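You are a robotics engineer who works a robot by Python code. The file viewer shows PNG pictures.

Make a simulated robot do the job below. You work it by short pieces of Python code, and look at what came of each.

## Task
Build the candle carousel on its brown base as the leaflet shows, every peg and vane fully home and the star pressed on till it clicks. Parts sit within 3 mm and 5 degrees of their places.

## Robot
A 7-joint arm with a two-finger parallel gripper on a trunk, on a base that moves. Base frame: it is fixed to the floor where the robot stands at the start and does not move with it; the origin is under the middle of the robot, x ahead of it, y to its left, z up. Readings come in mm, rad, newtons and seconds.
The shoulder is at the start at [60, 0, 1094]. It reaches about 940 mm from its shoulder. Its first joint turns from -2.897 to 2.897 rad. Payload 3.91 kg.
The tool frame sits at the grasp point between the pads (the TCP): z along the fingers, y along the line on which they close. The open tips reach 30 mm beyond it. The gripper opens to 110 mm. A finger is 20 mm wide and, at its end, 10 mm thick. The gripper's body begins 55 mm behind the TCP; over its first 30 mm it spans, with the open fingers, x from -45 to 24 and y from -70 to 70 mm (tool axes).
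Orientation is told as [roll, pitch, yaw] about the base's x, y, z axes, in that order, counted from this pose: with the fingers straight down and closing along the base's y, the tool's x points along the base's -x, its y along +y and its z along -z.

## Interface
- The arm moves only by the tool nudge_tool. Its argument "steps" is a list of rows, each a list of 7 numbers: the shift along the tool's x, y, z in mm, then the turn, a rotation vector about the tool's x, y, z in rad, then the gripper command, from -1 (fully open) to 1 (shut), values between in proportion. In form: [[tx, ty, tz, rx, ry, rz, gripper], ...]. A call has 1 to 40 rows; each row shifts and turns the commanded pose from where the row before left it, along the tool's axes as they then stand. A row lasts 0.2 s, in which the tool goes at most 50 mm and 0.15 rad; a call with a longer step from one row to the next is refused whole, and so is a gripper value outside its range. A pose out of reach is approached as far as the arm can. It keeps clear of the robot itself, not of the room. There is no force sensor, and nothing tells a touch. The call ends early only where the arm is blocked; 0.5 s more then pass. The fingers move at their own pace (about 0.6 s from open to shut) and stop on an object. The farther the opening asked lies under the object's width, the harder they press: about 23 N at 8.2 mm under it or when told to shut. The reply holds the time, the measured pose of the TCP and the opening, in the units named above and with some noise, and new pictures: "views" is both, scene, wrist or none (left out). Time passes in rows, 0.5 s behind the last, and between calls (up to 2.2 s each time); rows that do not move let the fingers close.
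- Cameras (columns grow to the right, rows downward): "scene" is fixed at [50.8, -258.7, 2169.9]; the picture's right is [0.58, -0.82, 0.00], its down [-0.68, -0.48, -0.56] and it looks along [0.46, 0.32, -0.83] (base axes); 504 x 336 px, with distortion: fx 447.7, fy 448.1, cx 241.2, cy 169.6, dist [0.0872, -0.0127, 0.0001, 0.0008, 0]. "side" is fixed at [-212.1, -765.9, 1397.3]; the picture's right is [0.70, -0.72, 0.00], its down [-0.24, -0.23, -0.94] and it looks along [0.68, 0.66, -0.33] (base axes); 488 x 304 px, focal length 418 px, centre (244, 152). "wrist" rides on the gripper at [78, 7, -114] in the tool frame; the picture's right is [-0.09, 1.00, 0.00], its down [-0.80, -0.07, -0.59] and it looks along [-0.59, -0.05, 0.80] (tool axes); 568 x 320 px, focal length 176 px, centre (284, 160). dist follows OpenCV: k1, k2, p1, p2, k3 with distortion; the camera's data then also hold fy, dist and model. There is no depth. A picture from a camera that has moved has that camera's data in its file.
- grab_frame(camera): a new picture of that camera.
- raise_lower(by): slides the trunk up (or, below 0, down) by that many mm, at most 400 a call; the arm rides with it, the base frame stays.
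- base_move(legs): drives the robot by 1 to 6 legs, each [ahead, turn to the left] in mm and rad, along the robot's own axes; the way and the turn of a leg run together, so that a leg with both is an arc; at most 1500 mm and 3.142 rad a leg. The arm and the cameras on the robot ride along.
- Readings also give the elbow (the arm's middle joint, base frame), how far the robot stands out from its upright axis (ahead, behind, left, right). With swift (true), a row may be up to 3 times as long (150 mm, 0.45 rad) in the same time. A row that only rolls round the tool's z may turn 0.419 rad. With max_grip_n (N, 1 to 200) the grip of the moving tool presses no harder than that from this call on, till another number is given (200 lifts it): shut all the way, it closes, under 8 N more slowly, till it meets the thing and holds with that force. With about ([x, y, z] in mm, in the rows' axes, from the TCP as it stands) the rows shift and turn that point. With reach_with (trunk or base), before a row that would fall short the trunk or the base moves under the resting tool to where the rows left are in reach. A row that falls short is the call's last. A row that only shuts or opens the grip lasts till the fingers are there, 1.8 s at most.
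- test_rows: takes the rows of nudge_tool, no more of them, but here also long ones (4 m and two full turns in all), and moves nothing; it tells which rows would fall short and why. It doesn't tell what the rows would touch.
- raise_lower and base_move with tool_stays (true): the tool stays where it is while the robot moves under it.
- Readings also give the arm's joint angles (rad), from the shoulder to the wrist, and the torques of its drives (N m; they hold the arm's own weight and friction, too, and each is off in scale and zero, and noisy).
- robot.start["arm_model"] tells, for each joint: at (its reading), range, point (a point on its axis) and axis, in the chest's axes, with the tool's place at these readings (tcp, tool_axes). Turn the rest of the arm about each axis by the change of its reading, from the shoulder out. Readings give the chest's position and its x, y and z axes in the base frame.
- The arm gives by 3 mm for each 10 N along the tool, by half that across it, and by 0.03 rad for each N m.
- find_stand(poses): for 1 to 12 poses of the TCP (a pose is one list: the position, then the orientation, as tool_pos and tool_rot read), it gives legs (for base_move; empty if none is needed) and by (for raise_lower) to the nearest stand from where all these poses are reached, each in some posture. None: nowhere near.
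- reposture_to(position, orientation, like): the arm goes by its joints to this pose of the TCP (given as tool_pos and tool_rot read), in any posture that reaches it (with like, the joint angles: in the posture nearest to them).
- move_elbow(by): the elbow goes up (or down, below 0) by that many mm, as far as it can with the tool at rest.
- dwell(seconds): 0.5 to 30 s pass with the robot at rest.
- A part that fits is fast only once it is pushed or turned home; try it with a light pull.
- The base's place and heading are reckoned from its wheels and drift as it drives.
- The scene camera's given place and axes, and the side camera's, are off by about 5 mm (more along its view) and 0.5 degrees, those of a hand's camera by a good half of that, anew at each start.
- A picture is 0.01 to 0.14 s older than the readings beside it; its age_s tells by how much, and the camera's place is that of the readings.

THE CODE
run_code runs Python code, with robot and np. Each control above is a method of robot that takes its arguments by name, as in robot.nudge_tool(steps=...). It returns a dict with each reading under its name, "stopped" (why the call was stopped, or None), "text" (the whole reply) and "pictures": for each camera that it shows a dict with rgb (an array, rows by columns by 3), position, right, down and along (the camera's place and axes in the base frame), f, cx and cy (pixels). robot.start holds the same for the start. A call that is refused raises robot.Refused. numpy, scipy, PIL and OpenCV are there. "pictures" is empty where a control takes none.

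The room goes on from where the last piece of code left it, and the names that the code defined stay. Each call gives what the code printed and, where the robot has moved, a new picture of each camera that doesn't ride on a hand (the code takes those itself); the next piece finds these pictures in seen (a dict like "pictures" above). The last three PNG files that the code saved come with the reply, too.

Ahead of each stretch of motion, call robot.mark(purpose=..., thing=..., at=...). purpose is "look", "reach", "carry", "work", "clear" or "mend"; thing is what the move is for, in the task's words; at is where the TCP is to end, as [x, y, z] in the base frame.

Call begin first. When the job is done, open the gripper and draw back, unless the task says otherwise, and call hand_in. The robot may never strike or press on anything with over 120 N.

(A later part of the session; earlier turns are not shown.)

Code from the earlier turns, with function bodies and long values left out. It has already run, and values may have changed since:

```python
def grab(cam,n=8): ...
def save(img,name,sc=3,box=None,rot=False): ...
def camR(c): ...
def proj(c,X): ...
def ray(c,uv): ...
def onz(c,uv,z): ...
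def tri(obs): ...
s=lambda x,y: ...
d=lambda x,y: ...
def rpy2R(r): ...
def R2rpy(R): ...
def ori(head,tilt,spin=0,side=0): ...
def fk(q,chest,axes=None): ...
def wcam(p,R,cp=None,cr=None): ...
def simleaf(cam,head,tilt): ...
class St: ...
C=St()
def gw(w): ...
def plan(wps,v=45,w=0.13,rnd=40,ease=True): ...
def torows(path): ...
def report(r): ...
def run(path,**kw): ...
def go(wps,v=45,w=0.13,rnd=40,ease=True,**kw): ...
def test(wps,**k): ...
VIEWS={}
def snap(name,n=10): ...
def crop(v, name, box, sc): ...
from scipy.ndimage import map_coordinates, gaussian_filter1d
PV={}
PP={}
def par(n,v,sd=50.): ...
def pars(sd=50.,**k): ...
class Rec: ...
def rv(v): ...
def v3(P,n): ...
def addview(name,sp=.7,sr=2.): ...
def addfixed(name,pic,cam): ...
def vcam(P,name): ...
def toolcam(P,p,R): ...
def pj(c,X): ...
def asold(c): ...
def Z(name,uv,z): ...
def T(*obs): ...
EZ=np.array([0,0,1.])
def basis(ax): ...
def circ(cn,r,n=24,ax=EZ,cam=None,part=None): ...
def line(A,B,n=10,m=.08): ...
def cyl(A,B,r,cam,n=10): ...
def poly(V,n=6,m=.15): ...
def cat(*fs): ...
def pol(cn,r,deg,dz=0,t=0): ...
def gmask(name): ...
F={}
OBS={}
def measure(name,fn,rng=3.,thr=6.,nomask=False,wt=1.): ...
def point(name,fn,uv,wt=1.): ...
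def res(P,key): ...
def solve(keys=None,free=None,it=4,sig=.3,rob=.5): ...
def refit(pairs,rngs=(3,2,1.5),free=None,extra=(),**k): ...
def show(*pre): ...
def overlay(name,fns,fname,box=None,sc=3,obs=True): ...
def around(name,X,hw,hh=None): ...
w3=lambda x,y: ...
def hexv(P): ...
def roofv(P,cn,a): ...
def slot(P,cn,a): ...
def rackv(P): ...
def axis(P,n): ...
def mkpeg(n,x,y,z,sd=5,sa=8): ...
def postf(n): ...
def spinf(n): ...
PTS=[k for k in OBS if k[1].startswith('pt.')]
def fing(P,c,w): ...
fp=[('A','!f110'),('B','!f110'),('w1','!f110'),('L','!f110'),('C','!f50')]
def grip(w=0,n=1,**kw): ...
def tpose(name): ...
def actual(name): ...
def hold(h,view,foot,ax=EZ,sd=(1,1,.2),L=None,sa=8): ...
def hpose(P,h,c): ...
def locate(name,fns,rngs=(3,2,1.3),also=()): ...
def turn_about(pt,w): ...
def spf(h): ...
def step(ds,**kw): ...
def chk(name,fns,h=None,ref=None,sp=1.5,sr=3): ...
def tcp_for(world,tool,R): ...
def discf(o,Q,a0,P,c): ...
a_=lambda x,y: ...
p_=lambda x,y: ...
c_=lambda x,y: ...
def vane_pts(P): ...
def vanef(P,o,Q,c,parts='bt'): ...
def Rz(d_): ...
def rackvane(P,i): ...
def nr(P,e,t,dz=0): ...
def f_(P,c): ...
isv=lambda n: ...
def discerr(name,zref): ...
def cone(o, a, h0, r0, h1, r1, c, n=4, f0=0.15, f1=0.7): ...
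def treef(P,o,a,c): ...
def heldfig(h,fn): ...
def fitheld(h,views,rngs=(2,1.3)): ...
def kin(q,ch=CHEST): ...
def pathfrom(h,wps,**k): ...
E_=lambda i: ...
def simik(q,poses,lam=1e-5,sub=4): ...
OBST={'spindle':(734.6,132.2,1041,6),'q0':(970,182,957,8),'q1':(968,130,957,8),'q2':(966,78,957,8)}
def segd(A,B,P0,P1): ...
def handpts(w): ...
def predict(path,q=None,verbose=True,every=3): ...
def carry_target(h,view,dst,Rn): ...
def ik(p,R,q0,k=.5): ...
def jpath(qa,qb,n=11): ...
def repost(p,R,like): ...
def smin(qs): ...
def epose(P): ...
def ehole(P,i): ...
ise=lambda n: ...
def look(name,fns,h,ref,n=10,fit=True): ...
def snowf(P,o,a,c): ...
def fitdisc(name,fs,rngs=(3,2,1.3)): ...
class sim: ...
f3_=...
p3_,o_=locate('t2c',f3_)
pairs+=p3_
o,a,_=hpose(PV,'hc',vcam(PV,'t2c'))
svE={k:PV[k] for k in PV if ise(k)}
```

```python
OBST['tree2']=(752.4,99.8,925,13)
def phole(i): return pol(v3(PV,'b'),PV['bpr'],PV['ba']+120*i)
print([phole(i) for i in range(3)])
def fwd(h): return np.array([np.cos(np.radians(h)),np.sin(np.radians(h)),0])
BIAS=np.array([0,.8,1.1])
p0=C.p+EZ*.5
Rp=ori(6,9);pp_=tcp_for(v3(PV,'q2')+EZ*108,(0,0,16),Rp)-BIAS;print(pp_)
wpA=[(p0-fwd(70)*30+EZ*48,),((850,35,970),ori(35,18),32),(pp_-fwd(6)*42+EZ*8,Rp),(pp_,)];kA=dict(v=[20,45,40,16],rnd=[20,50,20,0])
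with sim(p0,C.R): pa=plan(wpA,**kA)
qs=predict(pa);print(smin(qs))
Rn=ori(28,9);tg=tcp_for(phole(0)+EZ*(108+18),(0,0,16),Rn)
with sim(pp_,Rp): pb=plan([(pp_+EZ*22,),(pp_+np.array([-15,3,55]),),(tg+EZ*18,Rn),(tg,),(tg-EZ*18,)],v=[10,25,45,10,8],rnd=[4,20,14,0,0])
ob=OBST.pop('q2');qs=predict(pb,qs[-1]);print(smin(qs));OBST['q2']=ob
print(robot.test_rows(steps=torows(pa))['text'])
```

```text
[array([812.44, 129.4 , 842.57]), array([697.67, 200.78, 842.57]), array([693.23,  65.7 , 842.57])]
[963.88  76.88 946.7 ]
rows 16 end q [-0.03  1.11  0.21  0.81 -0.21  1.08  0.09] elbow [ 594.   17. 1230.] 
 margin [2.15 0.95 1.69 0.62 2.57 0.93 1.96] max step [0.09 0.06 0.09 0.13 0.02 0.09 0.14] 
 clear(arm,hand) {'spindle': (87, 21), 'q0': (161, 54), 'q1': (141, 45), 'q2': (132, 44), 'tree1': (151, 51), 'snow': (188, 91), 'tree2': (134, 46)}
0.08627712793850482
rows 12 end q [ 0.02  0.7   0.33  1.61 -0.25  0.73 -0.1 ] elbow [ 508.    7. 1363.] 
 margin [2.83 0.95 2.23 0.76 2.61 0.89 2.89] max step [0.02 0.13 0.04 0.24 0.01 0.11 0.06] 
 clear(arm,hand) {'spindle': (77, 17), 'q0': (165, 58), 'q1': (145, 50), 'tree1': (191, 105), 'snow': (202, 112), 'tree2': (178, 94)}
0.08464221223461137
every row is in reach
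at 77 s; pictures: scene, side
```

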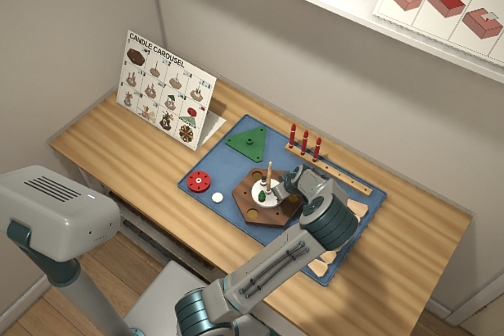

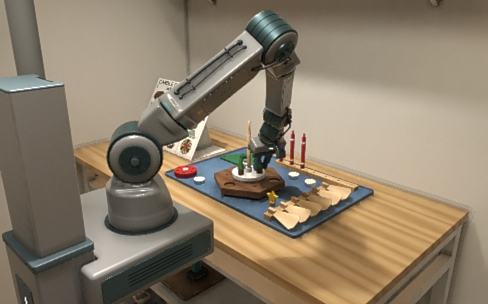

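```python
robot.mark(purpose='clear',thing='second tree figure',at=list(p0-fwd(70)*30+EZ*48))
r=run([(p0,C.R,1.),(p0,C.R,gw(33)),(p0,C.R,gw(33))])
robot.mark(purpose='reach',thing='first red post',at=list(pp_))
r=run(plan(wpA,**kA))
v=snap('q2a',12);addview('q2a',1.5,3)
pars(2,qa0=11,qa1=15,qb0=101,qb1=105,qrr=7.9)
def postF(P,o,a,c):
    return cat(cyl(o+a*20,o+a*88,P['qR'],c,14),circ(o,P['qR'],9,a,c,(-65,65)),circ(o+a*P['qa0'],P['qrr'],7,a,c,(-55,55)),circ(o+a*P['qa1'],P['qrr'],7,a,c,(-55,55)))
def ringF(P,o,a,c): return cat(circ(o+a*P['qb0'],P['qrr'],7,a,c,(-55,55)),circ(o+a*P['qb1'],P['qrr'],7,a,c,(-55,55)))
for i in range(3):
    F['Q%d'%i]=(lambda n:lambda P,c:postF(P,v3(P,n),axis(P,n),c))('q%d'%i)
    F['Qr%d'%i]=(lambda n:lambda P,c:ringF(P,v3(P,n),axis(P,n),c))('q%d'%i)
fq=['rack','rackb','th','wnh','q0','q1','q2','q0bot','q1bot','q2bot','q0top','q1top','k1','k2','vt5','vb5','rh0']
pq,o_=locate('q2a',fq);print(o_)
overlay('q2a',fq+['Q2','Q1','Qr1','Qr0'],'a.png');overlay('D',['Q2','Q1','Qr1','Qr2'],'b.png',(140,180,270,290),10);
```

```text
t 77.6 cmd [748.37  86.88 903.35] meas-cmd [0.03 0.92 0.15] fk-cmd [ 0.74 -0.77  1.81] drot(mrad) [ 0. -2. -3.] w 33.0 stop None
   q [0.599, 0.852, 0.792, 1.927, -0.3, 0.4, -1.005] tau [-0.01, -19.06, 5.19, -4.45, 0.3, -0.37, 0.07] chest [177.7, -0.8, 1094.8]
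t 81.1 cmd [963.88  76.88 946.7 ] meas-cmd [-0.38 -1.28  1.1 ] fk-cmd [-0.34 -0.47  1.89] drot(mrad) [ 3.  4. -1.] w 33.0 stop None
   q [-0.03, 1.108, 0.199, 0.812, -0.199, 1.082, 0.082] tau [-0.06, -28.5, 0.69, -8.27, 0.07, -0.35, 0.02] chest [177.9, -0.7, 1094.8]
q2a actual-cmd [-0.91  0.01  1.01] rot mrad [ 3.6  4.2 -0.3]
(248, 0.2)
at 81 s; pictures: scene, side, a.png, b.png
```

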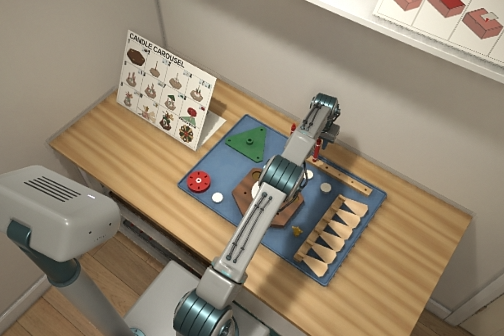

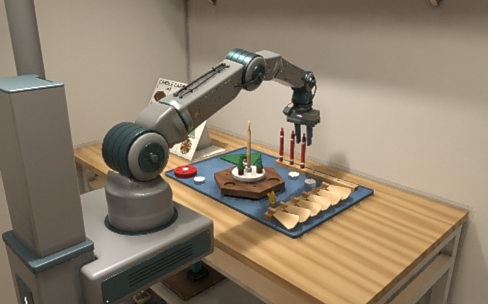

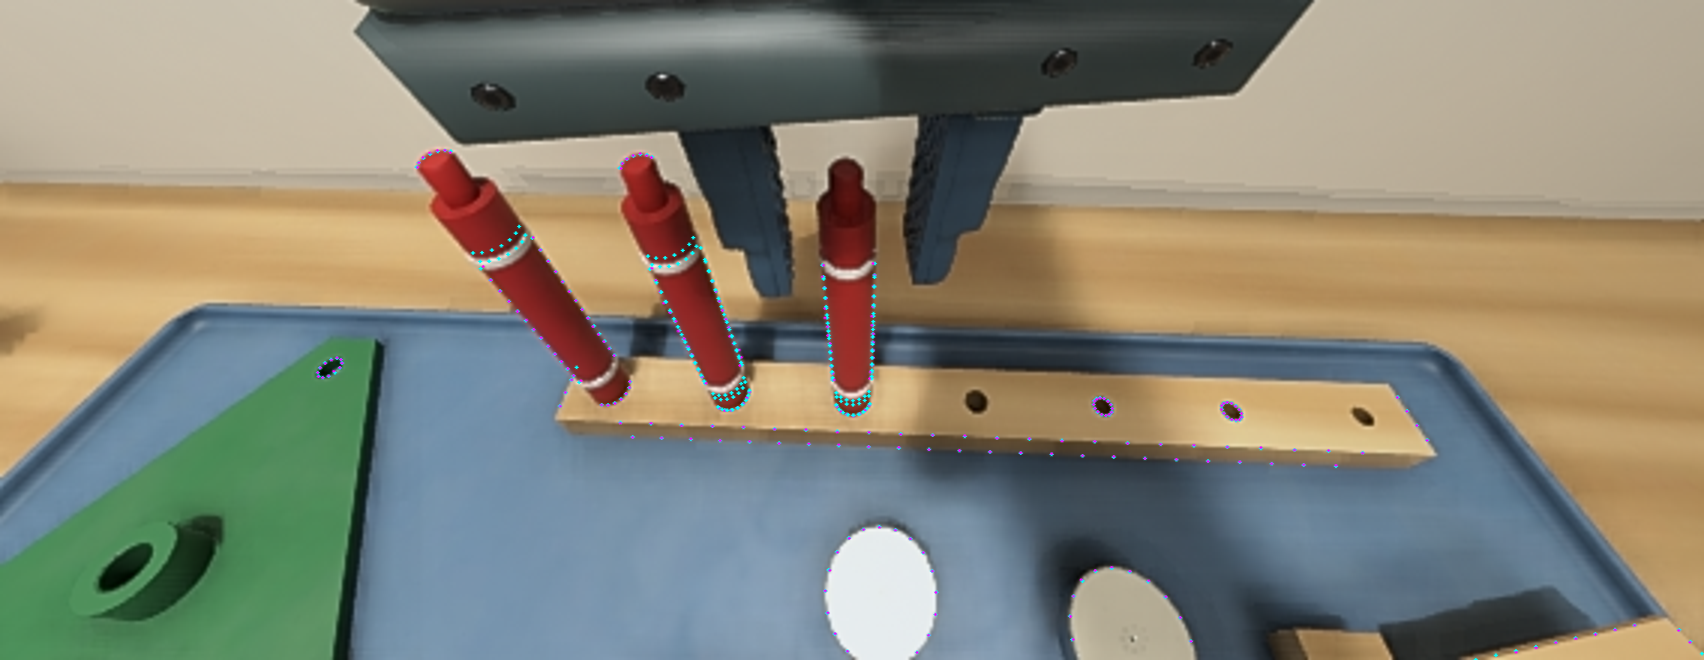

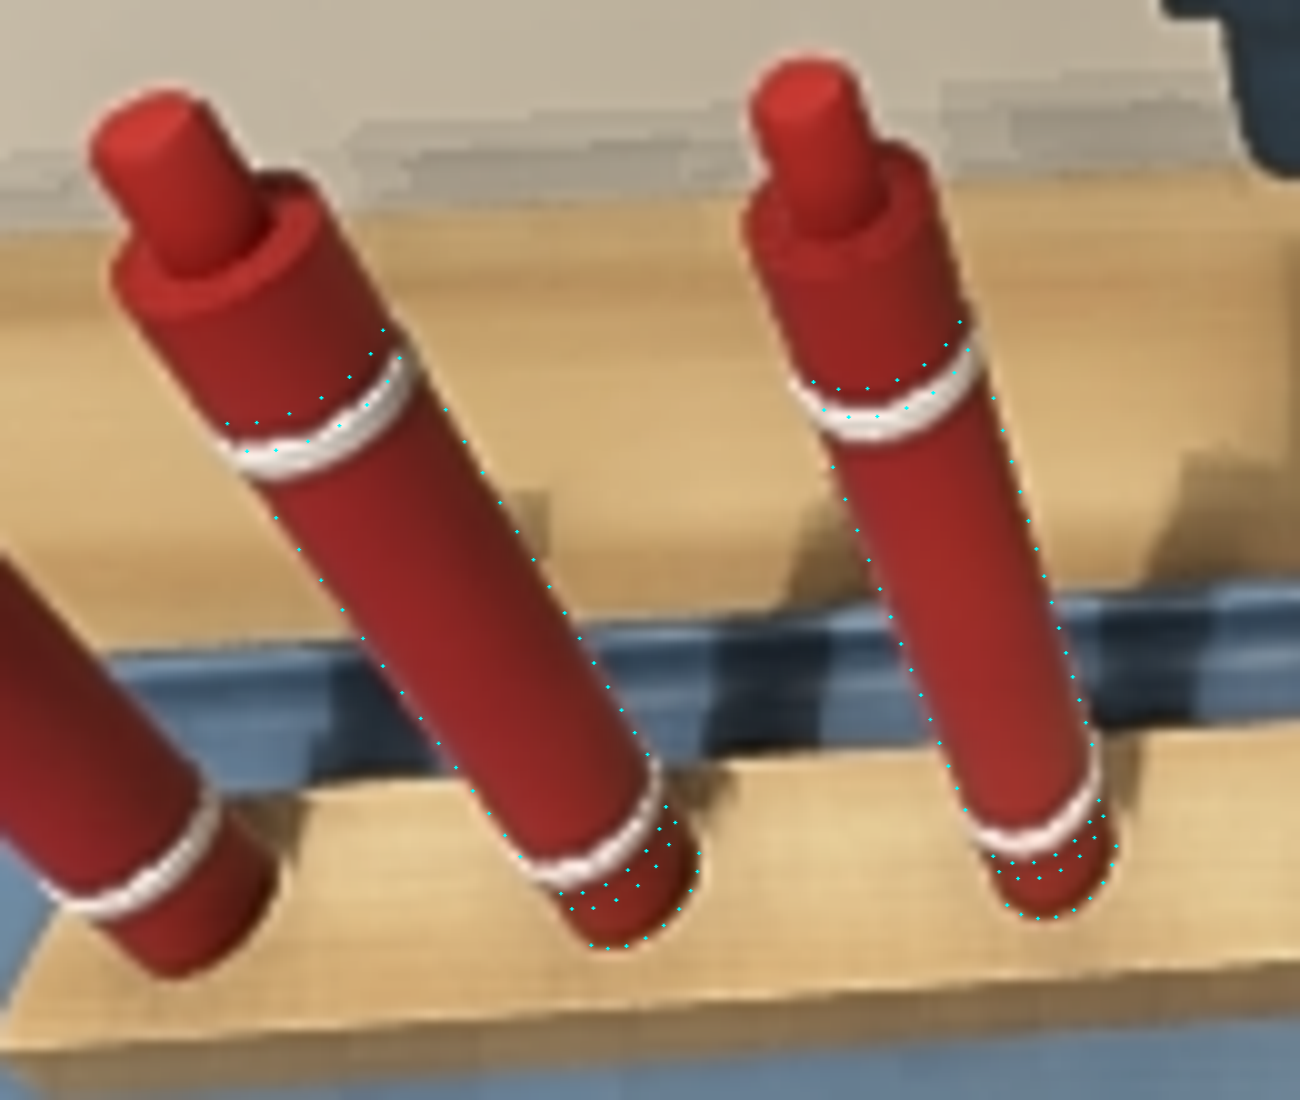

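```python
pars(1,qa0=17.5,qa1=22.3,qb0=97.5,qb1=102.3)
def postF(P,o,a,c):
    return cat(cyl(o+a*28,o+a*88,P['qR'],c,14),circ(o,P['qR'],9,a,c,(-65,65)),circ(o+a*P['qa0'],P['qrr'],7,a,c,(-55,55)),circ(o+a*P['qa1'],P['qrr'],7,a,c,(-55,55)))
pr_=[(n,f) for n in('D','q2a','C') for f in('Q0','Q1','Q2','Qr0','Qr1','Qr2') if not(n=='C' and f[-1]=='2') and not(n=='D' and f=='Qr0')]
print(refit(pr_,(1.2,1.),free=lambda n:n in('qa0','qa1','qb0','qb1','qrr')));show('qa','qb','qrr')
for i in range(3): PP['q%da'%i]=(0,.5);PP['q%db'%i]=(0,.5)
pairs+=pq;print(solve(pairs+fp+PTS,it=3));actual('q2a');show('q0','q1','q2','qpr','bhr')
p,R=tpose('q2a');e=R.T@(v3(PV,'q2')+EZ*108-p);print('post in tool',e)
p1=C.p+C.R[:,1]*e[1]*.7
r=run([(p1,C.R,C.g),(p1,C.R,1.)])
snap('q2b',12);addview('q2b',1.5,3);fq2=[f for f in fq if not f.startswith('q2')];print(locate('q2b',fq2)[1])
def heldpost(P,o,a,c): return cat(postF(P,o,a,c),ringF(P,o,a,c))
hold('hp','q2b',v3(PV,'q2'),sd=(.6,.6,.15),L=108,sa=3);heldfig('hp',heldpost);print(fitheld('hp',['q2b'],(1.2,1.)))
c=vcam(PV,'q2b');o,a,_=hpose(PV,'hp',c);print('in tool',c['R'].T@(o+a*108-c['p']),a*1e3)
overlay('q2b',['!hp'],'b.png',(255,145,315,245),9);
```

```text
(500, 0.16)
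qa0=17.20(0.19) qa1=22.47(0.18)
qb0=97.44(0.13) qb1=102.18(0.12)
qrr=7.79(0.08)
(7961, 0.162)
q2a actual-cmd [-0.92  0.02  1.01] rot mrad [ 3.6  4.1 -0.3]
q0x=969.83(0.21) q0y=181.97(0.20) q0z=824.13(0.21) q0a=0.01(0.45) q0b=-0.01(0.45)
q1x=968.08(0.20) q1y=129.94(0.18) q1z=824.05(0.21) q1a=0.14(0.45) q1b=0.08(0.44)
q2x=966.34(0.18) q2y=77.97(0.16) q2z=823.96(0.21) q2a=-0.23(0.46) q2b=0.14(0.44) q2a.px=0.12(0.21) q2a.rx=1.20(0.70) q2a.py=-0.61(0.18) q2a.ry=0.41(1.15) q2a.pz=-0.08(0.23) q2a.rz=-0.36(0.63)
qpr=4.26(0.04)
bhr=4.47(0.03)
post in tool [-1.03  0.64 16.1 ]
t 81.8 cmd [963.83  77.33 946.7 ] meas-cmd [ 0.97 -1.03  0.1 ] fk-cmd [ 0.55 -0.51  1.49] drot(mrad) [ 3.  2. -1.] w 14.7 stop None
   q [-0.031, 1.112, 0.199, 0.805, -0.199, 1.084, 0.082] tau [-0.14, -28.21, 0.96, -8.19, 0.1, -0.37, 0.09] chest [177.8, -0.7, 1094.8]
q2b actual-cmd [-0.13  0.35  1.  ] rot mrad [3.4 2.9 0. ]
(213, 0.181)
hpx=-0.04(0.12) hpy=-0.34(0.12) hpz=-0.00(0.14) hpa=-0.01(1.24) hpb=1.41(0.98) hpc=0.00(3.00)
(65, 0.285)
in tool [-0.21  0.1  15.97] [  0.39   4.55 999.99]
at 82 s; pictures: scene, side, b.png
```

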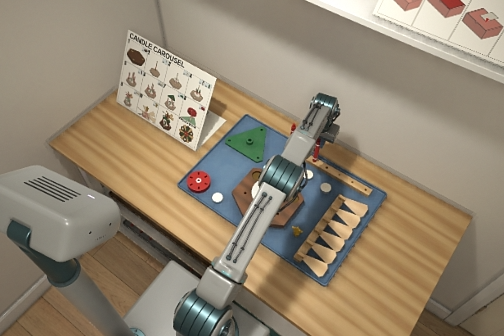

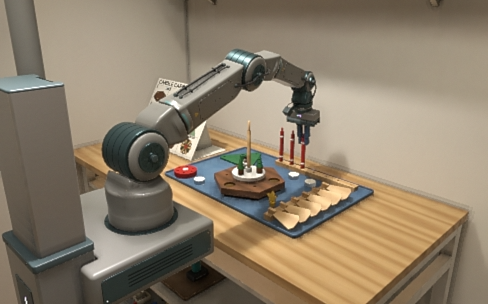

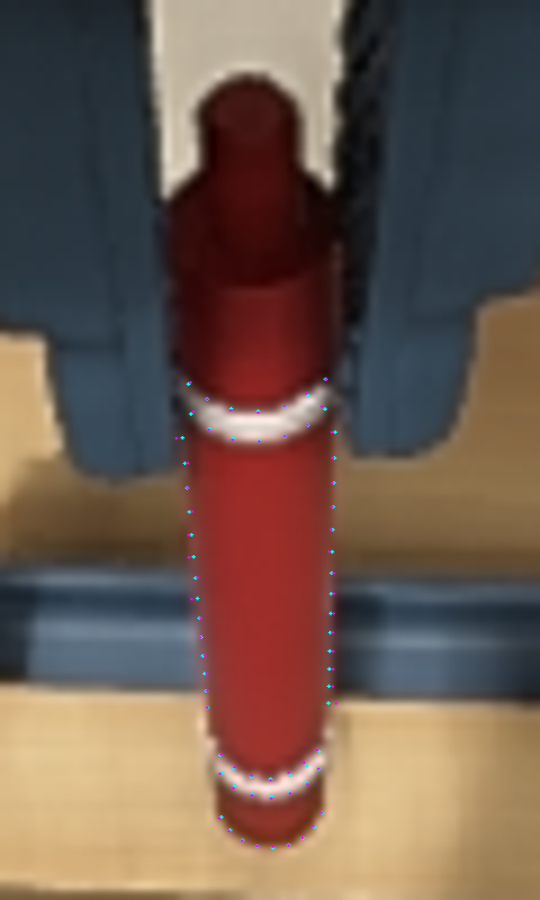

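```python
BIAS=np.array([0,.8,1.2]);OBST.pop('q2')
Rn=ori(32,9);tg=carry_target('hp','q2b',phole(0)+EZ*19.5,Rn);p0=C.p.copy()
pb=plan([(p0+EZ*22,),(p0+np.array([-15,3,57]),),(tg+EZ*18,Rn),(tg,)],v=[10,25,45,10],rnd=[4,20,14,0]);predict(pb)
robot.mark(purpose='carry',thing='first red post to the far hole of the base',at=list(tg-EZ*19))
r=run(pb)
v=snap('q2c',12);addview('q2c',1.5,3)
fp0=['hex0','hex5','hex1','hex4','cup0','cup2','cupf0','cupf2','k1','k2','rh0','rh1','rh2','rbore','rout','q0','q1','q0bot','q1bot','rack','th','wnh','vt5','vt4','nl5']
pp0,o_=locate('q2c',fp0);print(o_);fitheld('hp',['q2c'],(1.2,1.))
o,a,_=hpose(PV,'hp',vcam(PV,'q2c'));print('foot',o,'axis',a*1e3,'tip-hole',o-a*14-phole(0))
overlay('q2c',fp0+['!hp'],'a.png');overlay('q2c',['!hp','ph0'],'c.png',(268,220,300,252),24);
```

```text
rows 11 end q [ 0.04  0.67  0.35  1.6  -0.23  0.77 -0.18] elbow [ 501.    3. 1370.] 
 margin [2.82 0.95 2.21 0.76 2.63 0.89 2.82] max step [0.02 0.11 0.04 0.21 0.01 0.1  0.07] 
 clear(arm,hand) {'spindle': (94, 23), 'q0': (164, 58), 'q1': (144, 49), 'tree1': (208, 120), 'snow': (220, 130), 'tree2': (196, 112)}
t 84.4 cmd [809.56 127.74 984.62] meas-cmd [ 0.24 -1.34  0.18] fk-cmd [ 0.46 -1.03  1.99] drot(mrad) [ 5.  2. -5.] w 14.6 stop None
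   q [0.035, 0.667, 0.337, 1.597, -0.215, 0.766, -0.192] tau [0.25, -21.35, 1.39, -7.4, 0.18, -0.3, 0.07] chest [177.8, -0.8, 1094.8]
q2c actual-cmd [-0.51  0.25  1.22] rot mrad [ 6.4  1.4 -3.2]
(272, 0.165)
hpx=-0.23(0.14) hpy=-0.44(0.15) hpz=-0.04(0.14) hpa=-1.10(1.26) hpb=1.46(1.02) hpc=0.00(3.00)
foot [811.62 129.47 862.07] axis [ -4.23   0.82 999.99] tip-hole [-0.75  0.05  5.49]
at 84 s; pictures: scene, side, a.png, c.png
```

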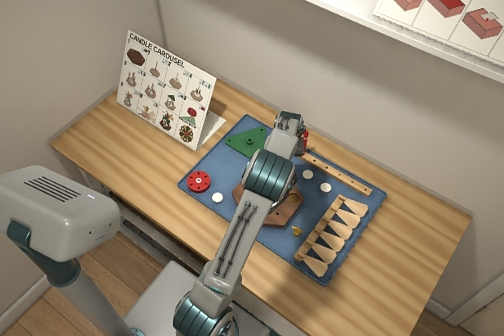

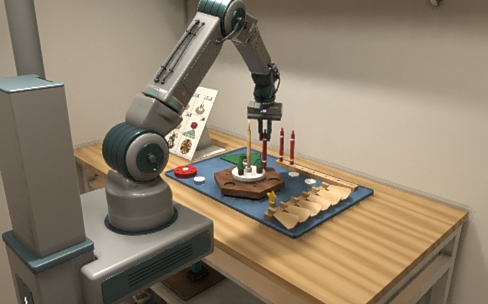

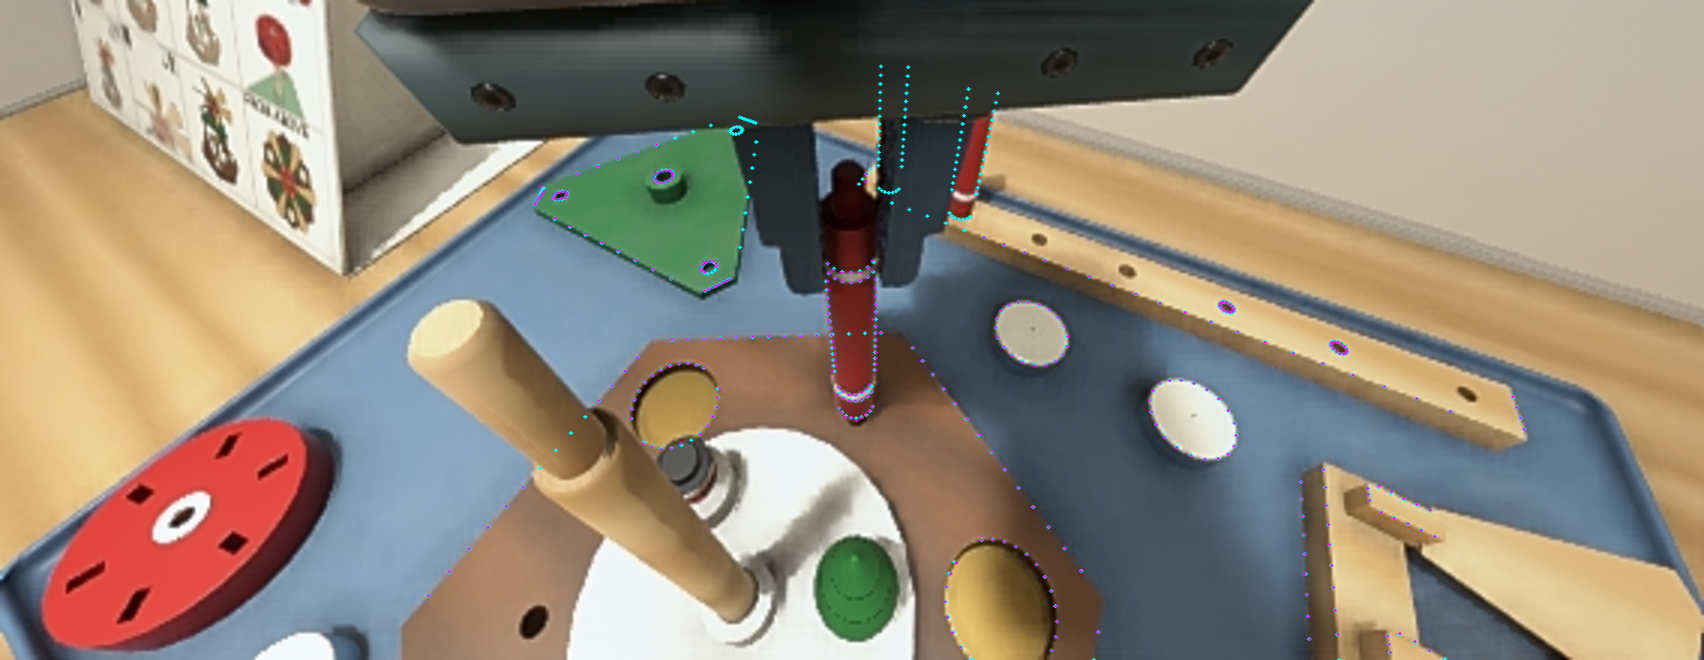

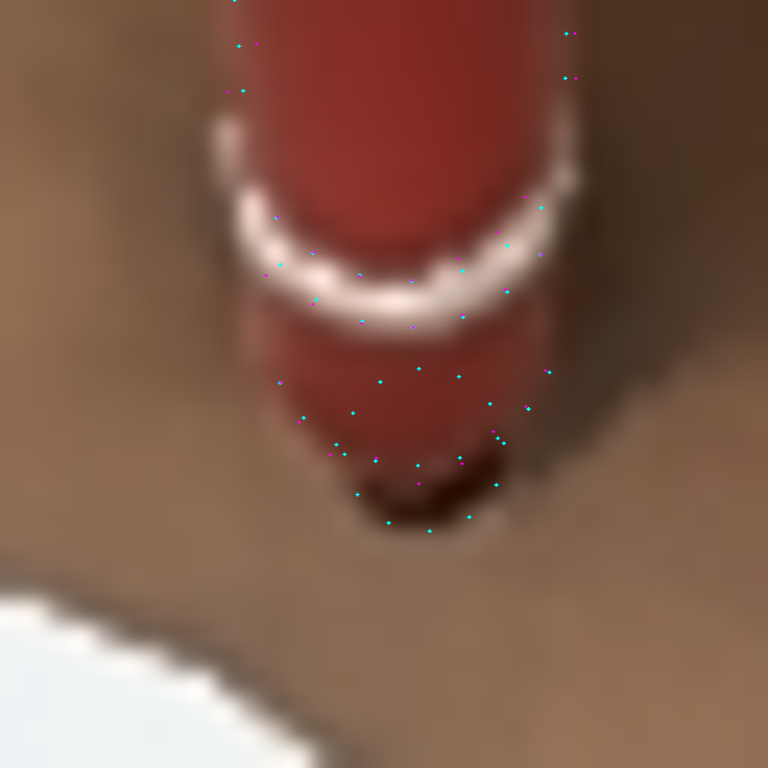

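```python
def heldpost(P,o,a,c): return cat(cyl(o+a*28,o+a*88,P['qR'],c,14),circ(o+a*P['qa0'],P['qrr'],9,a,c,(-55,55)),circ(o+a*P['qa1'],P['qrr'],9,a,c,(-55,55)),ringF(P,o,a,c))
heldfig('hp',heldpost)
fitheld('hp',['q2b'],(1.2,1.));fitheld('hp',['q2c'],(1.2,1.))
r=step([(.3,-.25,-2.5),(.3,-.25,-4)])
def lookpeg(name,fns,h,ref,L=14,n=10):
    snap(name,n);addview(name,1.5,3);locate(name,fns);fitheld(h,[name],(1.2,1.))
    o,a,Q=hpose(PV,h,vcam(PV,name));print('foot',o,'axis',a*1e3,'tip-hole',o-a*L-ref,'foot above',o[2]-ref[2]);return o-a*L-ref
e=lookpeg('q2d',fp0,'hp',phole(0))
overlay('q2d',['!hp','ph0'],'c.png',(268,220,300,252),24);
```

```text
hpx=-0.08(0.15) hpy=-0.46(0.15) hpz=-0.00(0.14) hpa=-0.00(1.24) hpb=1.87(1.03) hpc=0.00(3.00)
hpx=-0.13(0.15) hpy=-0.51(0.17) hpz=-0.04(0.14) hpa=-1.25(1.26) hpb=1.77(1.06) hpc=0.00(3.00)
t 85.2 cmd [809.86 127.49 980.62] meas-cmd [-1.46  0.71  1.18] fk-cmd [ 0.02 -1.25  1.23] drot(mrad) [ 5.  2. -5.] w 14.6 stop None
   q [0.033, 0.674, 0.333, 1.599, -0.216, 0.759, -0.19] tau [-0.53, -21.05, 1.45, -7.66, 0.08, -0.28, 0.04] chest [177.7, -0.7, 1094.8]
q2d actual-cmd [-0.48  0.65  1.48] rot mrad [ 5.9  1.3 -3.9]
hpx=-0.13(0.15) hpy=-0.48(0.17) hpz=-0.04(0.14) hpa=-1.20(1.27) hpb=1.80(1.07) hpc=0.00(3.00)
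foot [812.06 129.56 858.33] axis [ -5.51   1.51 999.98] tip-hole [-0.28  0.14  1.74] foot above 15.741686092537066
at 85 s; pictures: scene, side, c.png
```

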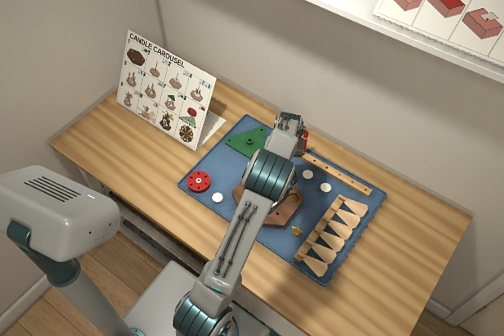

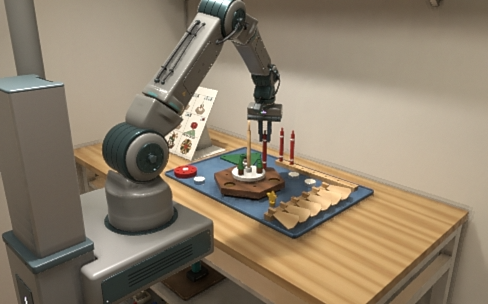

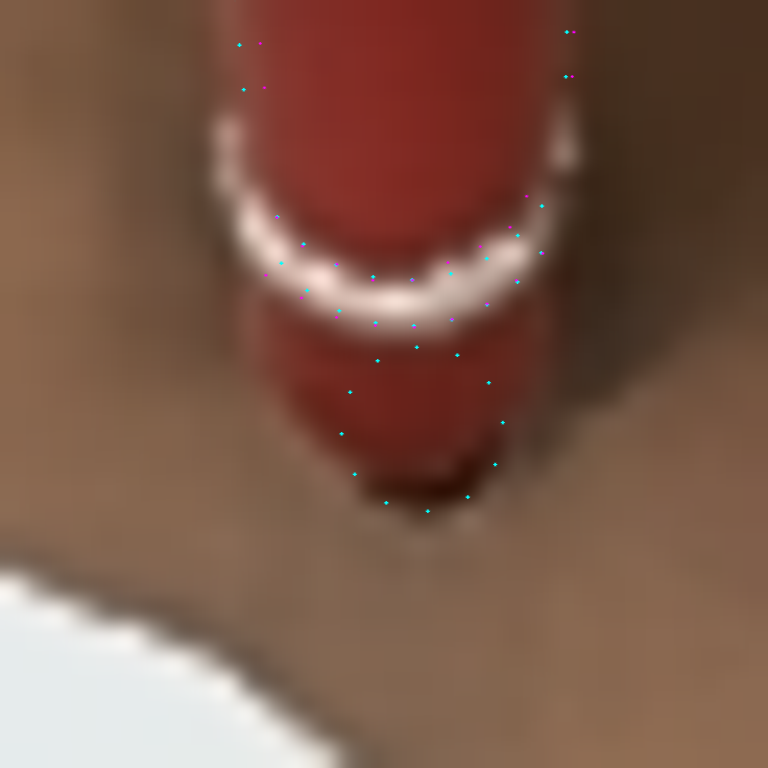

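```python
def ycc(im): 
    Y=im@np.array([.299,.587,.114]);return Y,(im[...,2]-Y)*.564,(im[...,0]-Y)*.713
def edgepos(img,uv,n,t,rng=2):
    ss=np.arange(-rng-2,rng+2.01,.125);prof=0
    for dt in(-.6,0,.6):
        pts=uv[:,None]+ss[None,:,None]*n[:,None]+dt*t[:,None]-.5
        prof=prof+map_coordinates(img,[pts[...,1],pts[...,0]],order=1,mode='nearest')/3
    g=np.abs(gaussian_filter1d(prof,4.5,axis=1,order=1))*8;g[:,np.abs(ss)>rng]=0
    k=g.argmax(1);return ss[k],g.max(1)
rows_=[]
for (nm,f),o_ in OBS.items():
    if VIEWS[nm]['fixed'] or o_.get('pt') or (nm,f) not in pairs+fp: continue
    v=VIEWS[nm]
    if 'ycc' not in v: v['ycc']=ycc(v['im'])
    n_=o_['n'];t_=np.stack([n_[:,1],-n_[:,0]],1)
    sy,gy=edgepos(v['ycc'][0],o_['m'],n_,t_)
    for ch in(1,2):
        sc_,gc=edgepos(v['ycc'][ch],o_['m'],n_,t_)
        ok=(gy>15)&(gc>5)&(np.abs(sc_)<1.9)
        rows_+=list(np.c_[n_[ok],(sc_-sy)[ok]])
rows_=np.array(rows_);print(len(rows_))
x=np.linalg.lstsq(rows_[:,:2],rows_[:,2],rcond=None)[0];print('chroma shift',x,np.std(rows_[:,2]-rows_[:,:2]@x))
Y,Cb,Cr=ycc(VIEWS['q2d']['im']);np.set_printoptions(linewidth=200)
for row in(215,222,236): print(Y[row,273:296].round());print(Cr[row,273:296].round())
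hold('hq','q2a',v3(PV,'q2'),sd=(.6,.6,.15),L=108,sa=3);heldfig('hq',heldpost);fitheld('hq',['q2a'],(1.2,1.))
```

```text
4766
chroma shift [-0.   -0.04] 0.5347124114710606
[95. 94. 94. 91. 89. 74. 68. 66. 64. 62. 62. 60. 58. 57. 55. 54. 55. 59. 71. 53. 53. 53. 54.]
[20. 20. 20. 23. 27. 31. 34. 36. 37. 38. 39. 39. 39. 38. 37. 35. 33. 29. 23. 17. 14. 13. 13.]
[86. 84. 82. 79. 89. 87. 78. 75. 70. 70. 69. 66. 64. 62. 60. 59. 59. 62. 63. 52. 51. 52. 54.]
[16. 16. 16. 20. 26. 33. 38. 41. 43. 44. 44. 44. 43. 42. 40. 38. 35. 29. 21. 15. 13. 13. 13.]
[101.  99.  98.  96.  94.  94.  87.  62.  56.  59.  58.  55.  54.  52.  54.  52.  55.  59.  53.  55.  65.  88.  90.]
[18. 18. 17. 17. 17. 20. 25. 31. 35. 37. 37. 36. 35. 34. 33. 29. 24. 17. 12. 11. 12. 14. 16.]
hqx=-0.09(0.14) hqy=-0.05(0.14) hqz=0.00(0.14) hqa=-0.13(1.24) hqb=1.14(0.95) hqc=0.00(3.00)
at 85 s; pictures: none, as the robot has not moved
```

```python
for nm,h,L in(('E','hs',14),('q2d','hp',14),('t2d','hc',10),('we','hb',10)):
    c=vcam(PV,nm);o,a,_=hpose(PV,h,c);print(nm,'tip in tool',c['R'].T@(o-a*L-c['p']),'axis',c['R'].T@a*1e3)
def pegtip(name,h,L=14,y0=.05):
    c=vcam(PV,name);o,a,_=hpose(PV,h,c);t=c['R'].T@(o-a*L-c['p']);t[1]=y0
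    return c['p']+c['R']@t
print(pegtip('q2d','hp')-phole(0))
```

```text
E tip in tool [ 50.7   -0.   156.46] axis [-312.15    0.83 -950.03]
q2d tip in tool [ 18.78  -1.05 136.51] axis [-154.57    9.92 -987.93]
t2d tip in tool [12.47 -0.05 51.7 ] axis [-458.68    3.4  -888.59]
we tip in tool [ 8.42  0.15 45.28] axis [-444.78   -2.23 -895.64]
[-0.87  1.08  1.75]
at 85 s; pictures: none, as the robot has not moved
```

```python
def withim(name,img,fn):
    v=VIEWS[name];sv=v['im'];v['im']=img
    try: return fn()
    finally: v['im']=sv
def redim(name):
    Y,Cb,Cr=ycc(VIEWS[name]['im']);return np.repeat((Cr*2.5)[...,None],3,2)
def lumim(name):
    Y,Cb,Cr=ycc(VIEWS[name]['im']);return np.repeat(Y[...,None],3,2)
def mkpost(h):
    F['!'+h+'S']=lambda P,c:(lambda o,a,Q:cyl(o+a*30,o+a*80,P['qR2'],c,20))(*hpose(P,h,c))
    F['!'+h+'R']=lambda P,c:(lambda o,a,Q:cat(circ(o+a*P['qa0'],P['qrr'],11,a,c,(-65,65)),circ(o+a*P['qa1'],P['qrr'],11,a,c,(-65,65)),ringF(P,o,a,c)))(*hpose(P,h,c))
par('qR2',7.6,.5)
def fitpost(h,name,which='SR'):
    for rg in(1.3,1.):
        ks=[]
        if 'S' in which: withim(name,redim(name),lambda:measure(name,'!'+h+'S',rg,nomask=True));ks.append((name,'!'+h+'S'))
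        if 'R' in which: withim(name,lumim(name),lambda:measure(name,'!'+h+'R',rg,nomask=True));ks.append((name,'!'+h+'R'))
        out=solve(ks,lambda n:(n.startswith(h) and len(n)==len(h)+1) or n=='qR2',it=3)
    c=vcam(PV,name);o,a,_=hpose(PV,h,c);t=c['R'].T@(o-a*14-c['p'])
    print(name,which,out,'d',v3(PV,h),'tip in tool',t,'tip',o-a*14);return o,a
mkpost('hp');mkpost('hq')
for w_ in('S','R','SR'): fitpost('hq','q2a',w_)
for nm in('q2b','q2c','q2d'):
    for w_ in('S','R','SR'): o,a=fitpost('hp',nm,w_)
print(o-a*14-phole(0))
```

```text
q2a S (40, 0.276) d [-0.14 -0.34 -0.  ] tip in tool [ 17.81  -0.26 136.64] tip [966.18  77.53 809.96]
q2a R (35, 0.211) d [-0.08  0.18 -0.01] tip in tool [ 17.67   0.36 136.67] tip [966.25  78.17 809.95]
q2a SR (75, 0.24) d [-0.07 -0.05 -0.01] tip in tool [ 17.7    0.09 136.66] tip [966.25  77.89 809.95]
q2b S (40, 0.291) d [-0.16 -0.41 -0.  ] tip in tool [ 18.82  -0.99 136.47] tip [966.15  77.46 809.96]
q2b R (35, 0.272) d [-0.06 -0.17 -0.01] tip in tool [ 18.68  -0.7  136.5 ] tip [966.26  77.76 809.95]
q2b SR (75, 0.277) d [-0.07 -0.3  -0.01] tip in tool [ 18.7   -0.86 136.5 ] tip [966.26  77.6  809.95]
q2c S (40, 0.191) d [0.12 0.06 0.  ] tip in tool [ 18.44  -0.46 136.53] tip [811.78 130.14 848.11]
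q2c R (36, 0.291) d [-0.11  0.18 -0.03] tip in tool [ 18.68  -0.32 136.52] tip [811.5  130.13 848.08]
q2c SR (76, 0.207) d [-0.11  0.02 -0.03] tip in tool [ 18.69  -0.48 136.52] tip [811.58 129.99 848.08]
q2d S (40, 0.14) d [0.1  0.11 0.  ] tip in tool [ 18.46  -0.4  136.53] tip [812.07 130.26 844.37]
q2d R (36, 0.279) d [-0.14  0.12 -0.03] tip in tool [ 18.71  -0.38 136.52] tip [811.85 130.15 844.34]
q2d SR (76, 0.192) d [-0.13  0.05 -0.03] tip in tool [ 18.71  -0.45 136.52] tip [811.88 130.09 844.34]
[-0.55  0.69  1.75]
at 85 s; pictures: none, as the robot has not moved
```

```python
def lookpost(name,fns,h,ref,n=10):
    snap(name,n);addview(name,1.5,3);locate(name,fns);o,a=fitpost(h,name)
    e=o-a*14-ref;print('axis',a*1e3,'tip-hole',e,'foot above',round(o[2]-ref[2],2));return e
r=step([(.45,-.65,-.4),(.45,-.65,-2.2),(.45,-.65,-4.5)])
e=lookpost('q2e',fp0,'hp',phole(0))
```

```text
t 86.3 cmd [810.31 126.84 976.12] meas-cmd [-0.51 -1.14  0.18] fk-cmd [0.71 0.24 1.94] drot(mrad) [ 5.  2. -5.] w 14.6 stop None
   q [0.031, 0.682, 0.332, 1.597, -0.218, 0.752, -0.19] tau [-0.53, -21.48, 1.32, -7.41, 0.04, -0.45, 0.06] chest [177.7, -0.8, 1094.8]
q2e actual-cmd [0.13 0.58 1.24] rot mrad [ 5.7  2.6 -3.9]
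q2e SR (76, 0.195) d [-0.12  0.04 -0.03] tip in tool [ 18.69  -0.46 136.52] tip [812.79 129.35 839.6 ]
axis [ -2.1   -3.49 999.99] tip-hole [ 0.36 -0.06 -2.98] foot above 11.02
at 86 s; pictures: scene, side
```

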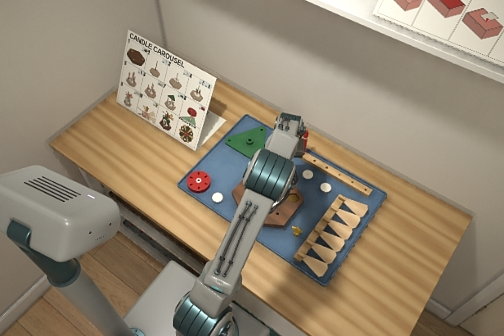

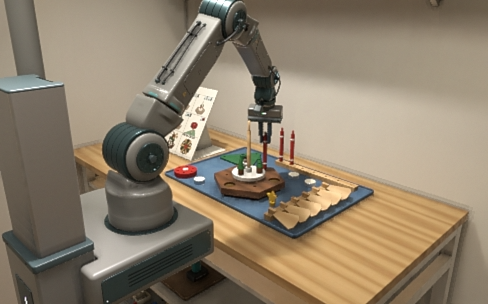

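```python
r=step([(-.15,0,-1.8),(-.15,0,-3.5)])
e=lookpost('q2f',fp0,'hp',phole(0),8)
c=VIEWS['q2f'];dz=tpose('q2f')[0][2]-c['cp'][2]
if dz<2.2:
    robot.mark(purpose='work',thing='press the first red post home',at=list(C.p-EZ*(e[2]+14+2.5)))
    D=e[2]+14-.6+3.2
    r=step([(0,0,-D*.35),(0,0,-D*.7),(0,0,-D)])
    e=lookpost('q2g',fp0,'hp',phole(0),8)
```

```text
t 87.1 cmd [810.16 126.84 972.62] meas-cmd [ 0.14 -1.24  1.38] fk-cmd [ 0.9  -0.04  1.89] drot(mrad) [ 2.  1. -4.] w 14.6 stop None
   q [0.026, 0.686, 0.326, 1.6, -0.223, 0.744, -0.185] tau [-0.26, -21.36, 1.51, -7.68, 0.28, -0.22, 0.01] chest [177.7, -0.7, 1094.8]
q2f actual-cmd [-0.18  1.23  1.04] rot mrad [ 3.1  0.9 -4.6]
q2f SR (76, 0.137) d [-0.07  0.18 -0.03] tip in tool [ 18.63  -0.31 136.53] tip [812.54 129.79 835.91]
axis [ -3.62  -2.11 999.99] tip-hole [ 0.11  0.39 -6.68] foot above 7.32
t 87.9 cmd [810.16 126.84 962.7 ] meas-cmd [ 0.34 -0.74  3.5 ] fk-cmd [0.25 0.29 4.16] drot(mrad) [ 6.  2. -5.] w 14.6 stop None
   q [0.026, 0.698, 0.325, 1.604, -0.223, 0.73, -0.187] tau [-0.6, -18.68, 0.81, -5.88, 0.06, -0.41, 0.07] chest [177.4, -0.8, 1094.9]
q2g actual-cmd [0.06 0.81 4.11] rot mrad [ 5.5  2.2 -3.9]
q2g SR (76, 0.134) d [-0.04  0.12 -0.03] tip in tool [ 18.6   -0.38 136.53] tip [812.67 129.66 829.05]
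axis [ -2.76  -4.33 999.99] tip-hole [  0.24   0.26 -13.54] foot above 0.46
at 88 s; pictures: scene, side
```

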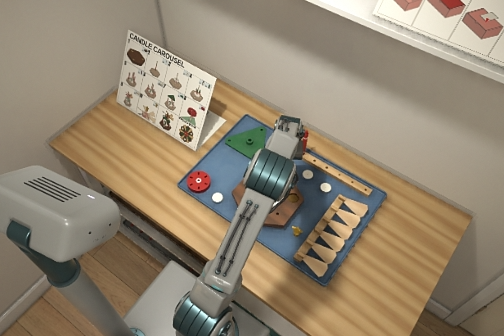

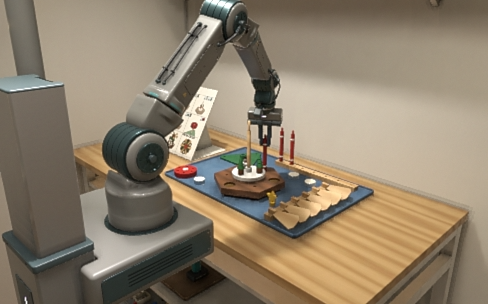

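```python
OBST['P0']=(812.4,129.4,977,8)
p0=C.p+EZ*2.8
Rp=ori(10,14);pp_=tcp_for(v3(PV,'q1')+EZ*108,(0,0,14),Rp)-np.array([-.3,.4,1.0]);print(pp_)
wpA=[(p0+fwd(32)*30+EZ*20,),(pp_-fwd(10)*42+EZ*12,Rp),(pp_,)];kA=dict(v=[18,35,16],rnd=[12,20,0])
with sim(p0,C.R): pa=plan(wpA,**kA)
qs=predict(pa)
robot.mark(purpose='clear',thing='first red post',at=list(wpA[0][0]))
r=run([(p0,C.R,1.),(p0,C.R,gw(32)),(p0,C.R,gw(32))])
robot.mark(purpose='reach',thing='second red post',at=list(pp_))
r=run(plan(wpA,**kA))
F['qh2']=lambda P,c:circ(np.array([P['q2x'],P['q2y'],P['gz']]),4.5,12)
fq=['rack','rackb','th','qh2','sh','q0','q1','q0bot','q1bot','q0top','k1','k2','rh0','rbore']
snap('q1a',12);addview('q1a',1.5,3);pq,o_=locate('q1a',fq);print(o_)
p,R=tpose('q1a');e=R.T@(v3(PV,'q1')+EZ*108-p);print('post in tool',e)
overlay('q1a',fq,'a.png');
```

```text
[965.05 128.95 944.64]
rows 9 end q [-0.1   1.08  0.18  0.89 -0.2   0.94  0.09] elbow [ 587.   42. 1241.] 
 margin [2.76 0.98 2.24 0.86 2.63 1.07 2.82] max step [0.02 0.06 0.05 0.11 0.01 0.05 0.1 ] 
 clear(arm,hand) {'spindle': (82, 22), 'q0': (141, 45), 'q1': (131, 42), 'tree1': (196, 109), 'snow': (206, 115), 'tree2': (182, 99), 'P0': (127, 41)}
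t 88.8 cmd [810.16 126.84 965.5 ] meas-cmd [ 0.34 -0.44  0.5 ] fk-cmd [0.46 0.58 1.31] drot(mrad) [4. 4. 2.] w 31.4 stop None
   q [0.026, 0.698, 0.326, 1.604, -0.225, 0.731, -0.19] tau [-0.1, -21.82, 1.46, -7.2, 0.14, -0.29, 0.05] chest [177.8, -0.7, 1094.8]
t 91.1 cmd [965.05 128.95 944.64] meas-cmd [ 0.35 -0.25  0.26] fk-cmd [0.46 0.08 1.19] drot(mrad) [ 0.  9. -2.] w 31.4 stop None
   q [-0.103, 1.082, 0.178, 0.881, -0.188, 0.953, 0.087] tau [-0.14, -28.22, 0.12, -8.26, 0.04, -0.43, 0.07] chest [177.8, -0.6, 1094.8]
q1a actual-cmd [-0.36  1.12  0.93] rot mrad [ 2.   6.9 -1.2]
(200, 0.179)
post in tool [-0.04 -0.76 13.91]
at 91 s; pictures: scene, side, a.png
```

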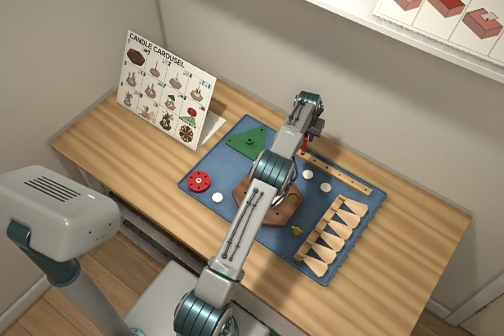

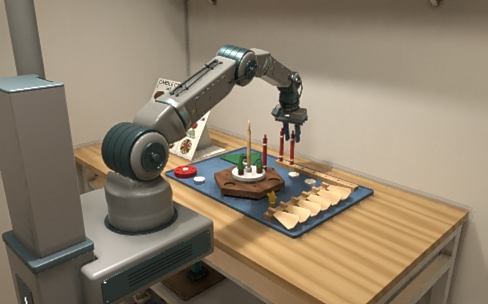

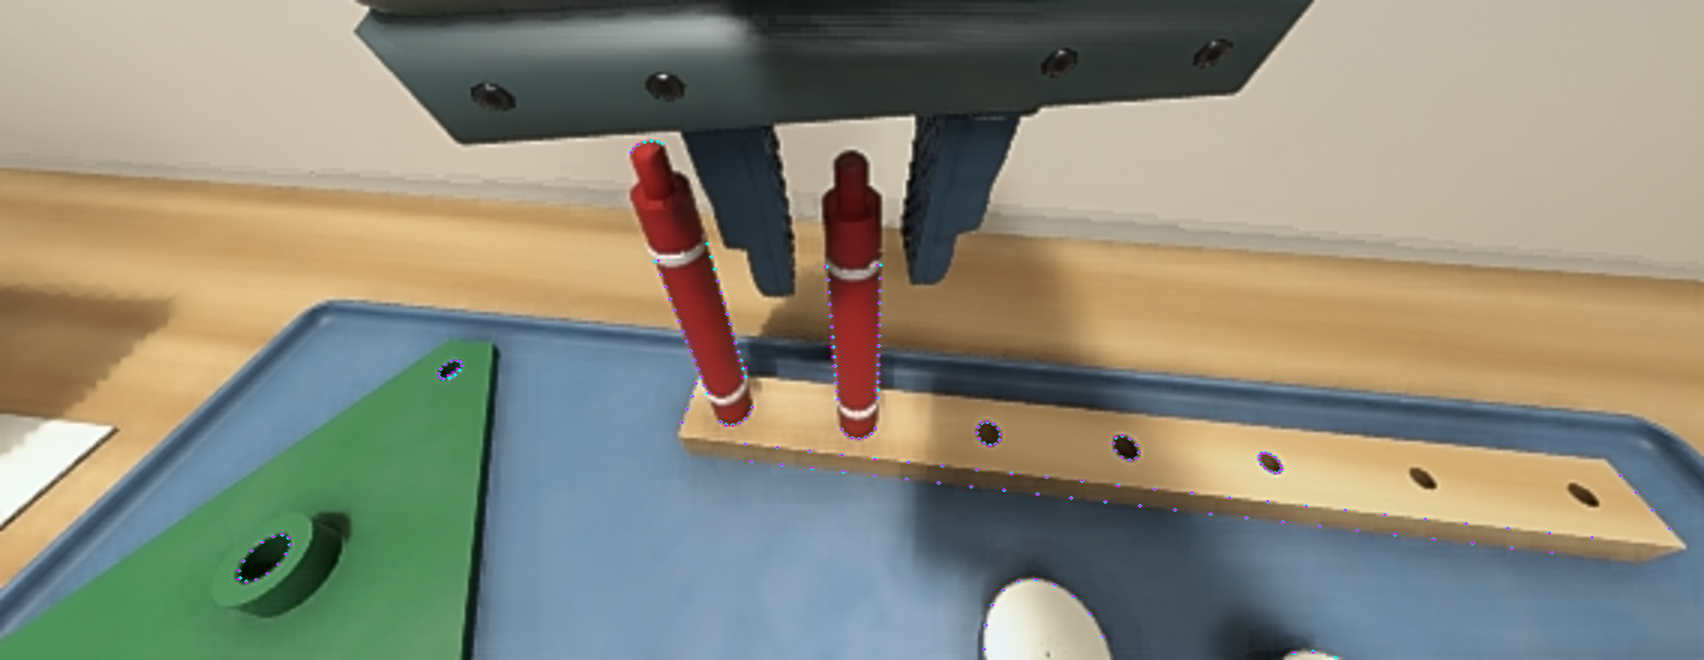

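```python
p1=C.p+C.R[:,1]*e[1]*.7
r=run([(p1,C.R,C.g),(p1,C.R,1.)])
snap('q1b',12);addview('q1b',1.5,3);print(locate('q1b',[f for f in fq if not f.startswith('q1')])[1])
hold('hr','q1b',v3(PV,'q1'),sd=(.6,.6,.15),L=108,sa=3);mkpost('hr');fitpost('hr','q1b')
OBST.pop('q1');BIAS=np.array([-.1,.7,1.2])
Rn=ori(20,14);tg=carry_target('hr','q1b',phole(2)+EZ*17,Rn);p0=C.p.copy()
pb=plan([(p0+EZ*22,),(p0+np.array([-20,-14,68]),),((850,40,1016),),((730,28,1014),Rn),(tg+EZ*20,),(tg,)],v=[10,25,45,45,30,10],rnd=[4,20,50,25,12,0]);predict(pb)
if abs(r['gripper_width']-14.6)<1:
    robot.mark(purpose='carry',thing='second red post to the near right hole of the base',at=list(tg-EZ*17))
    r=run(pb)
    v=snap('q1c',12);addview('q1c',1.5,3)
    fp2=['hex2','hex3','hex4','hex5','cup1','cup2','cupf1','cupf2','ph1','k0','k1','k2','vt0','vt1','vt2','vb0','vb1','vb2','nl','nr','ne0']
    pp2,o_=locate('q1c',fp2);print(o_);o,a=fitpost('hr','q1c');print('axis',a*1e3,'tip-hole',o-a*14-phole(2))
    overlay('q1c',fp2+['!hrS','!hrR'],'a.png');overlay('q1c',['!hrS','!hrR','ph2'],'c.png',(268,225,300,257),24);
```

```text
t 91.7 cmd [965.14 128.43 944.64] meas-cmd [0.06 0.17 1.66] fk-cmd [0.78 0.28 2.24] drot(mrad) [-0.  6. -4.] w 14.7 stop None
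   q [-0.103, 1.082, 0.178, 0.878, -0.188, 0.955, 0.087] tau [-0.99, -27.51, 0.41, -7.57, 0.09, -0.41, 0.11] chest [177.7, -0.8, 1094.8]
q1b actual-cmd [-0.01  1.04  1.81] rot mrad [ 1.4  5.3 -1.8]
(170, 0.158)
q1b SR (76, 0.26) d [-0.04 -0.11 -0.04] tip in tool [ 29.48  -0.49 133.24] tip [968.06 129.79 810.01]
rows 15 end q [ 0.14  0.37  0.3   2.14 -0.13  0.41 -0.11] elbow [ 409.  -13. 1435.] 
 margin [2.64 0.99 2.24 0.43 2.67 1.03 2.8 ] max step [0.06 0.12 0.04 0.21 0.02 0.1  0.08] 
 clear(arm,hand) {'spindle': (98, 29), 'q0': (145, 49), 'tree1': (206, 114), 'snow': (217, 137), 'tree2': (192, 121), 'P0': (131, 45)}
t 95.0 cmd [689.84  64.18 980.8 ] meas-cmd [-0.14 -0.88  2.3 ] fk-cmd [1.19 0.05 1.24] drot(mrad) [ 1.  3. -3.] w 14.7 stop None
   q [0.152, 0.372, 0.314, 2.136, -0.147, 0.417, -0.091] tau [-0.8, -15.89, 0.31, -5.75, 0.05, -0.42, 0.1] chest [178.0, -0.8, 1094.1]
q1c actual-cmd [0.16 1.26 1.63] rot mrad [ 0.1  3.1 -3. ]
(237, 0.182)
q1c SR (76, 0.197) d [-0.13  0.12 -0.04] tip in tool [ 29.53  -0.21 133.23] tip [693.01  66.48 846.  ]
axis [  -2.65   -0.05 1000.  ] tip-hole [-0.22  0.78  3.42]
at 95 s; pictures: scene, side, a.png, c.png
```

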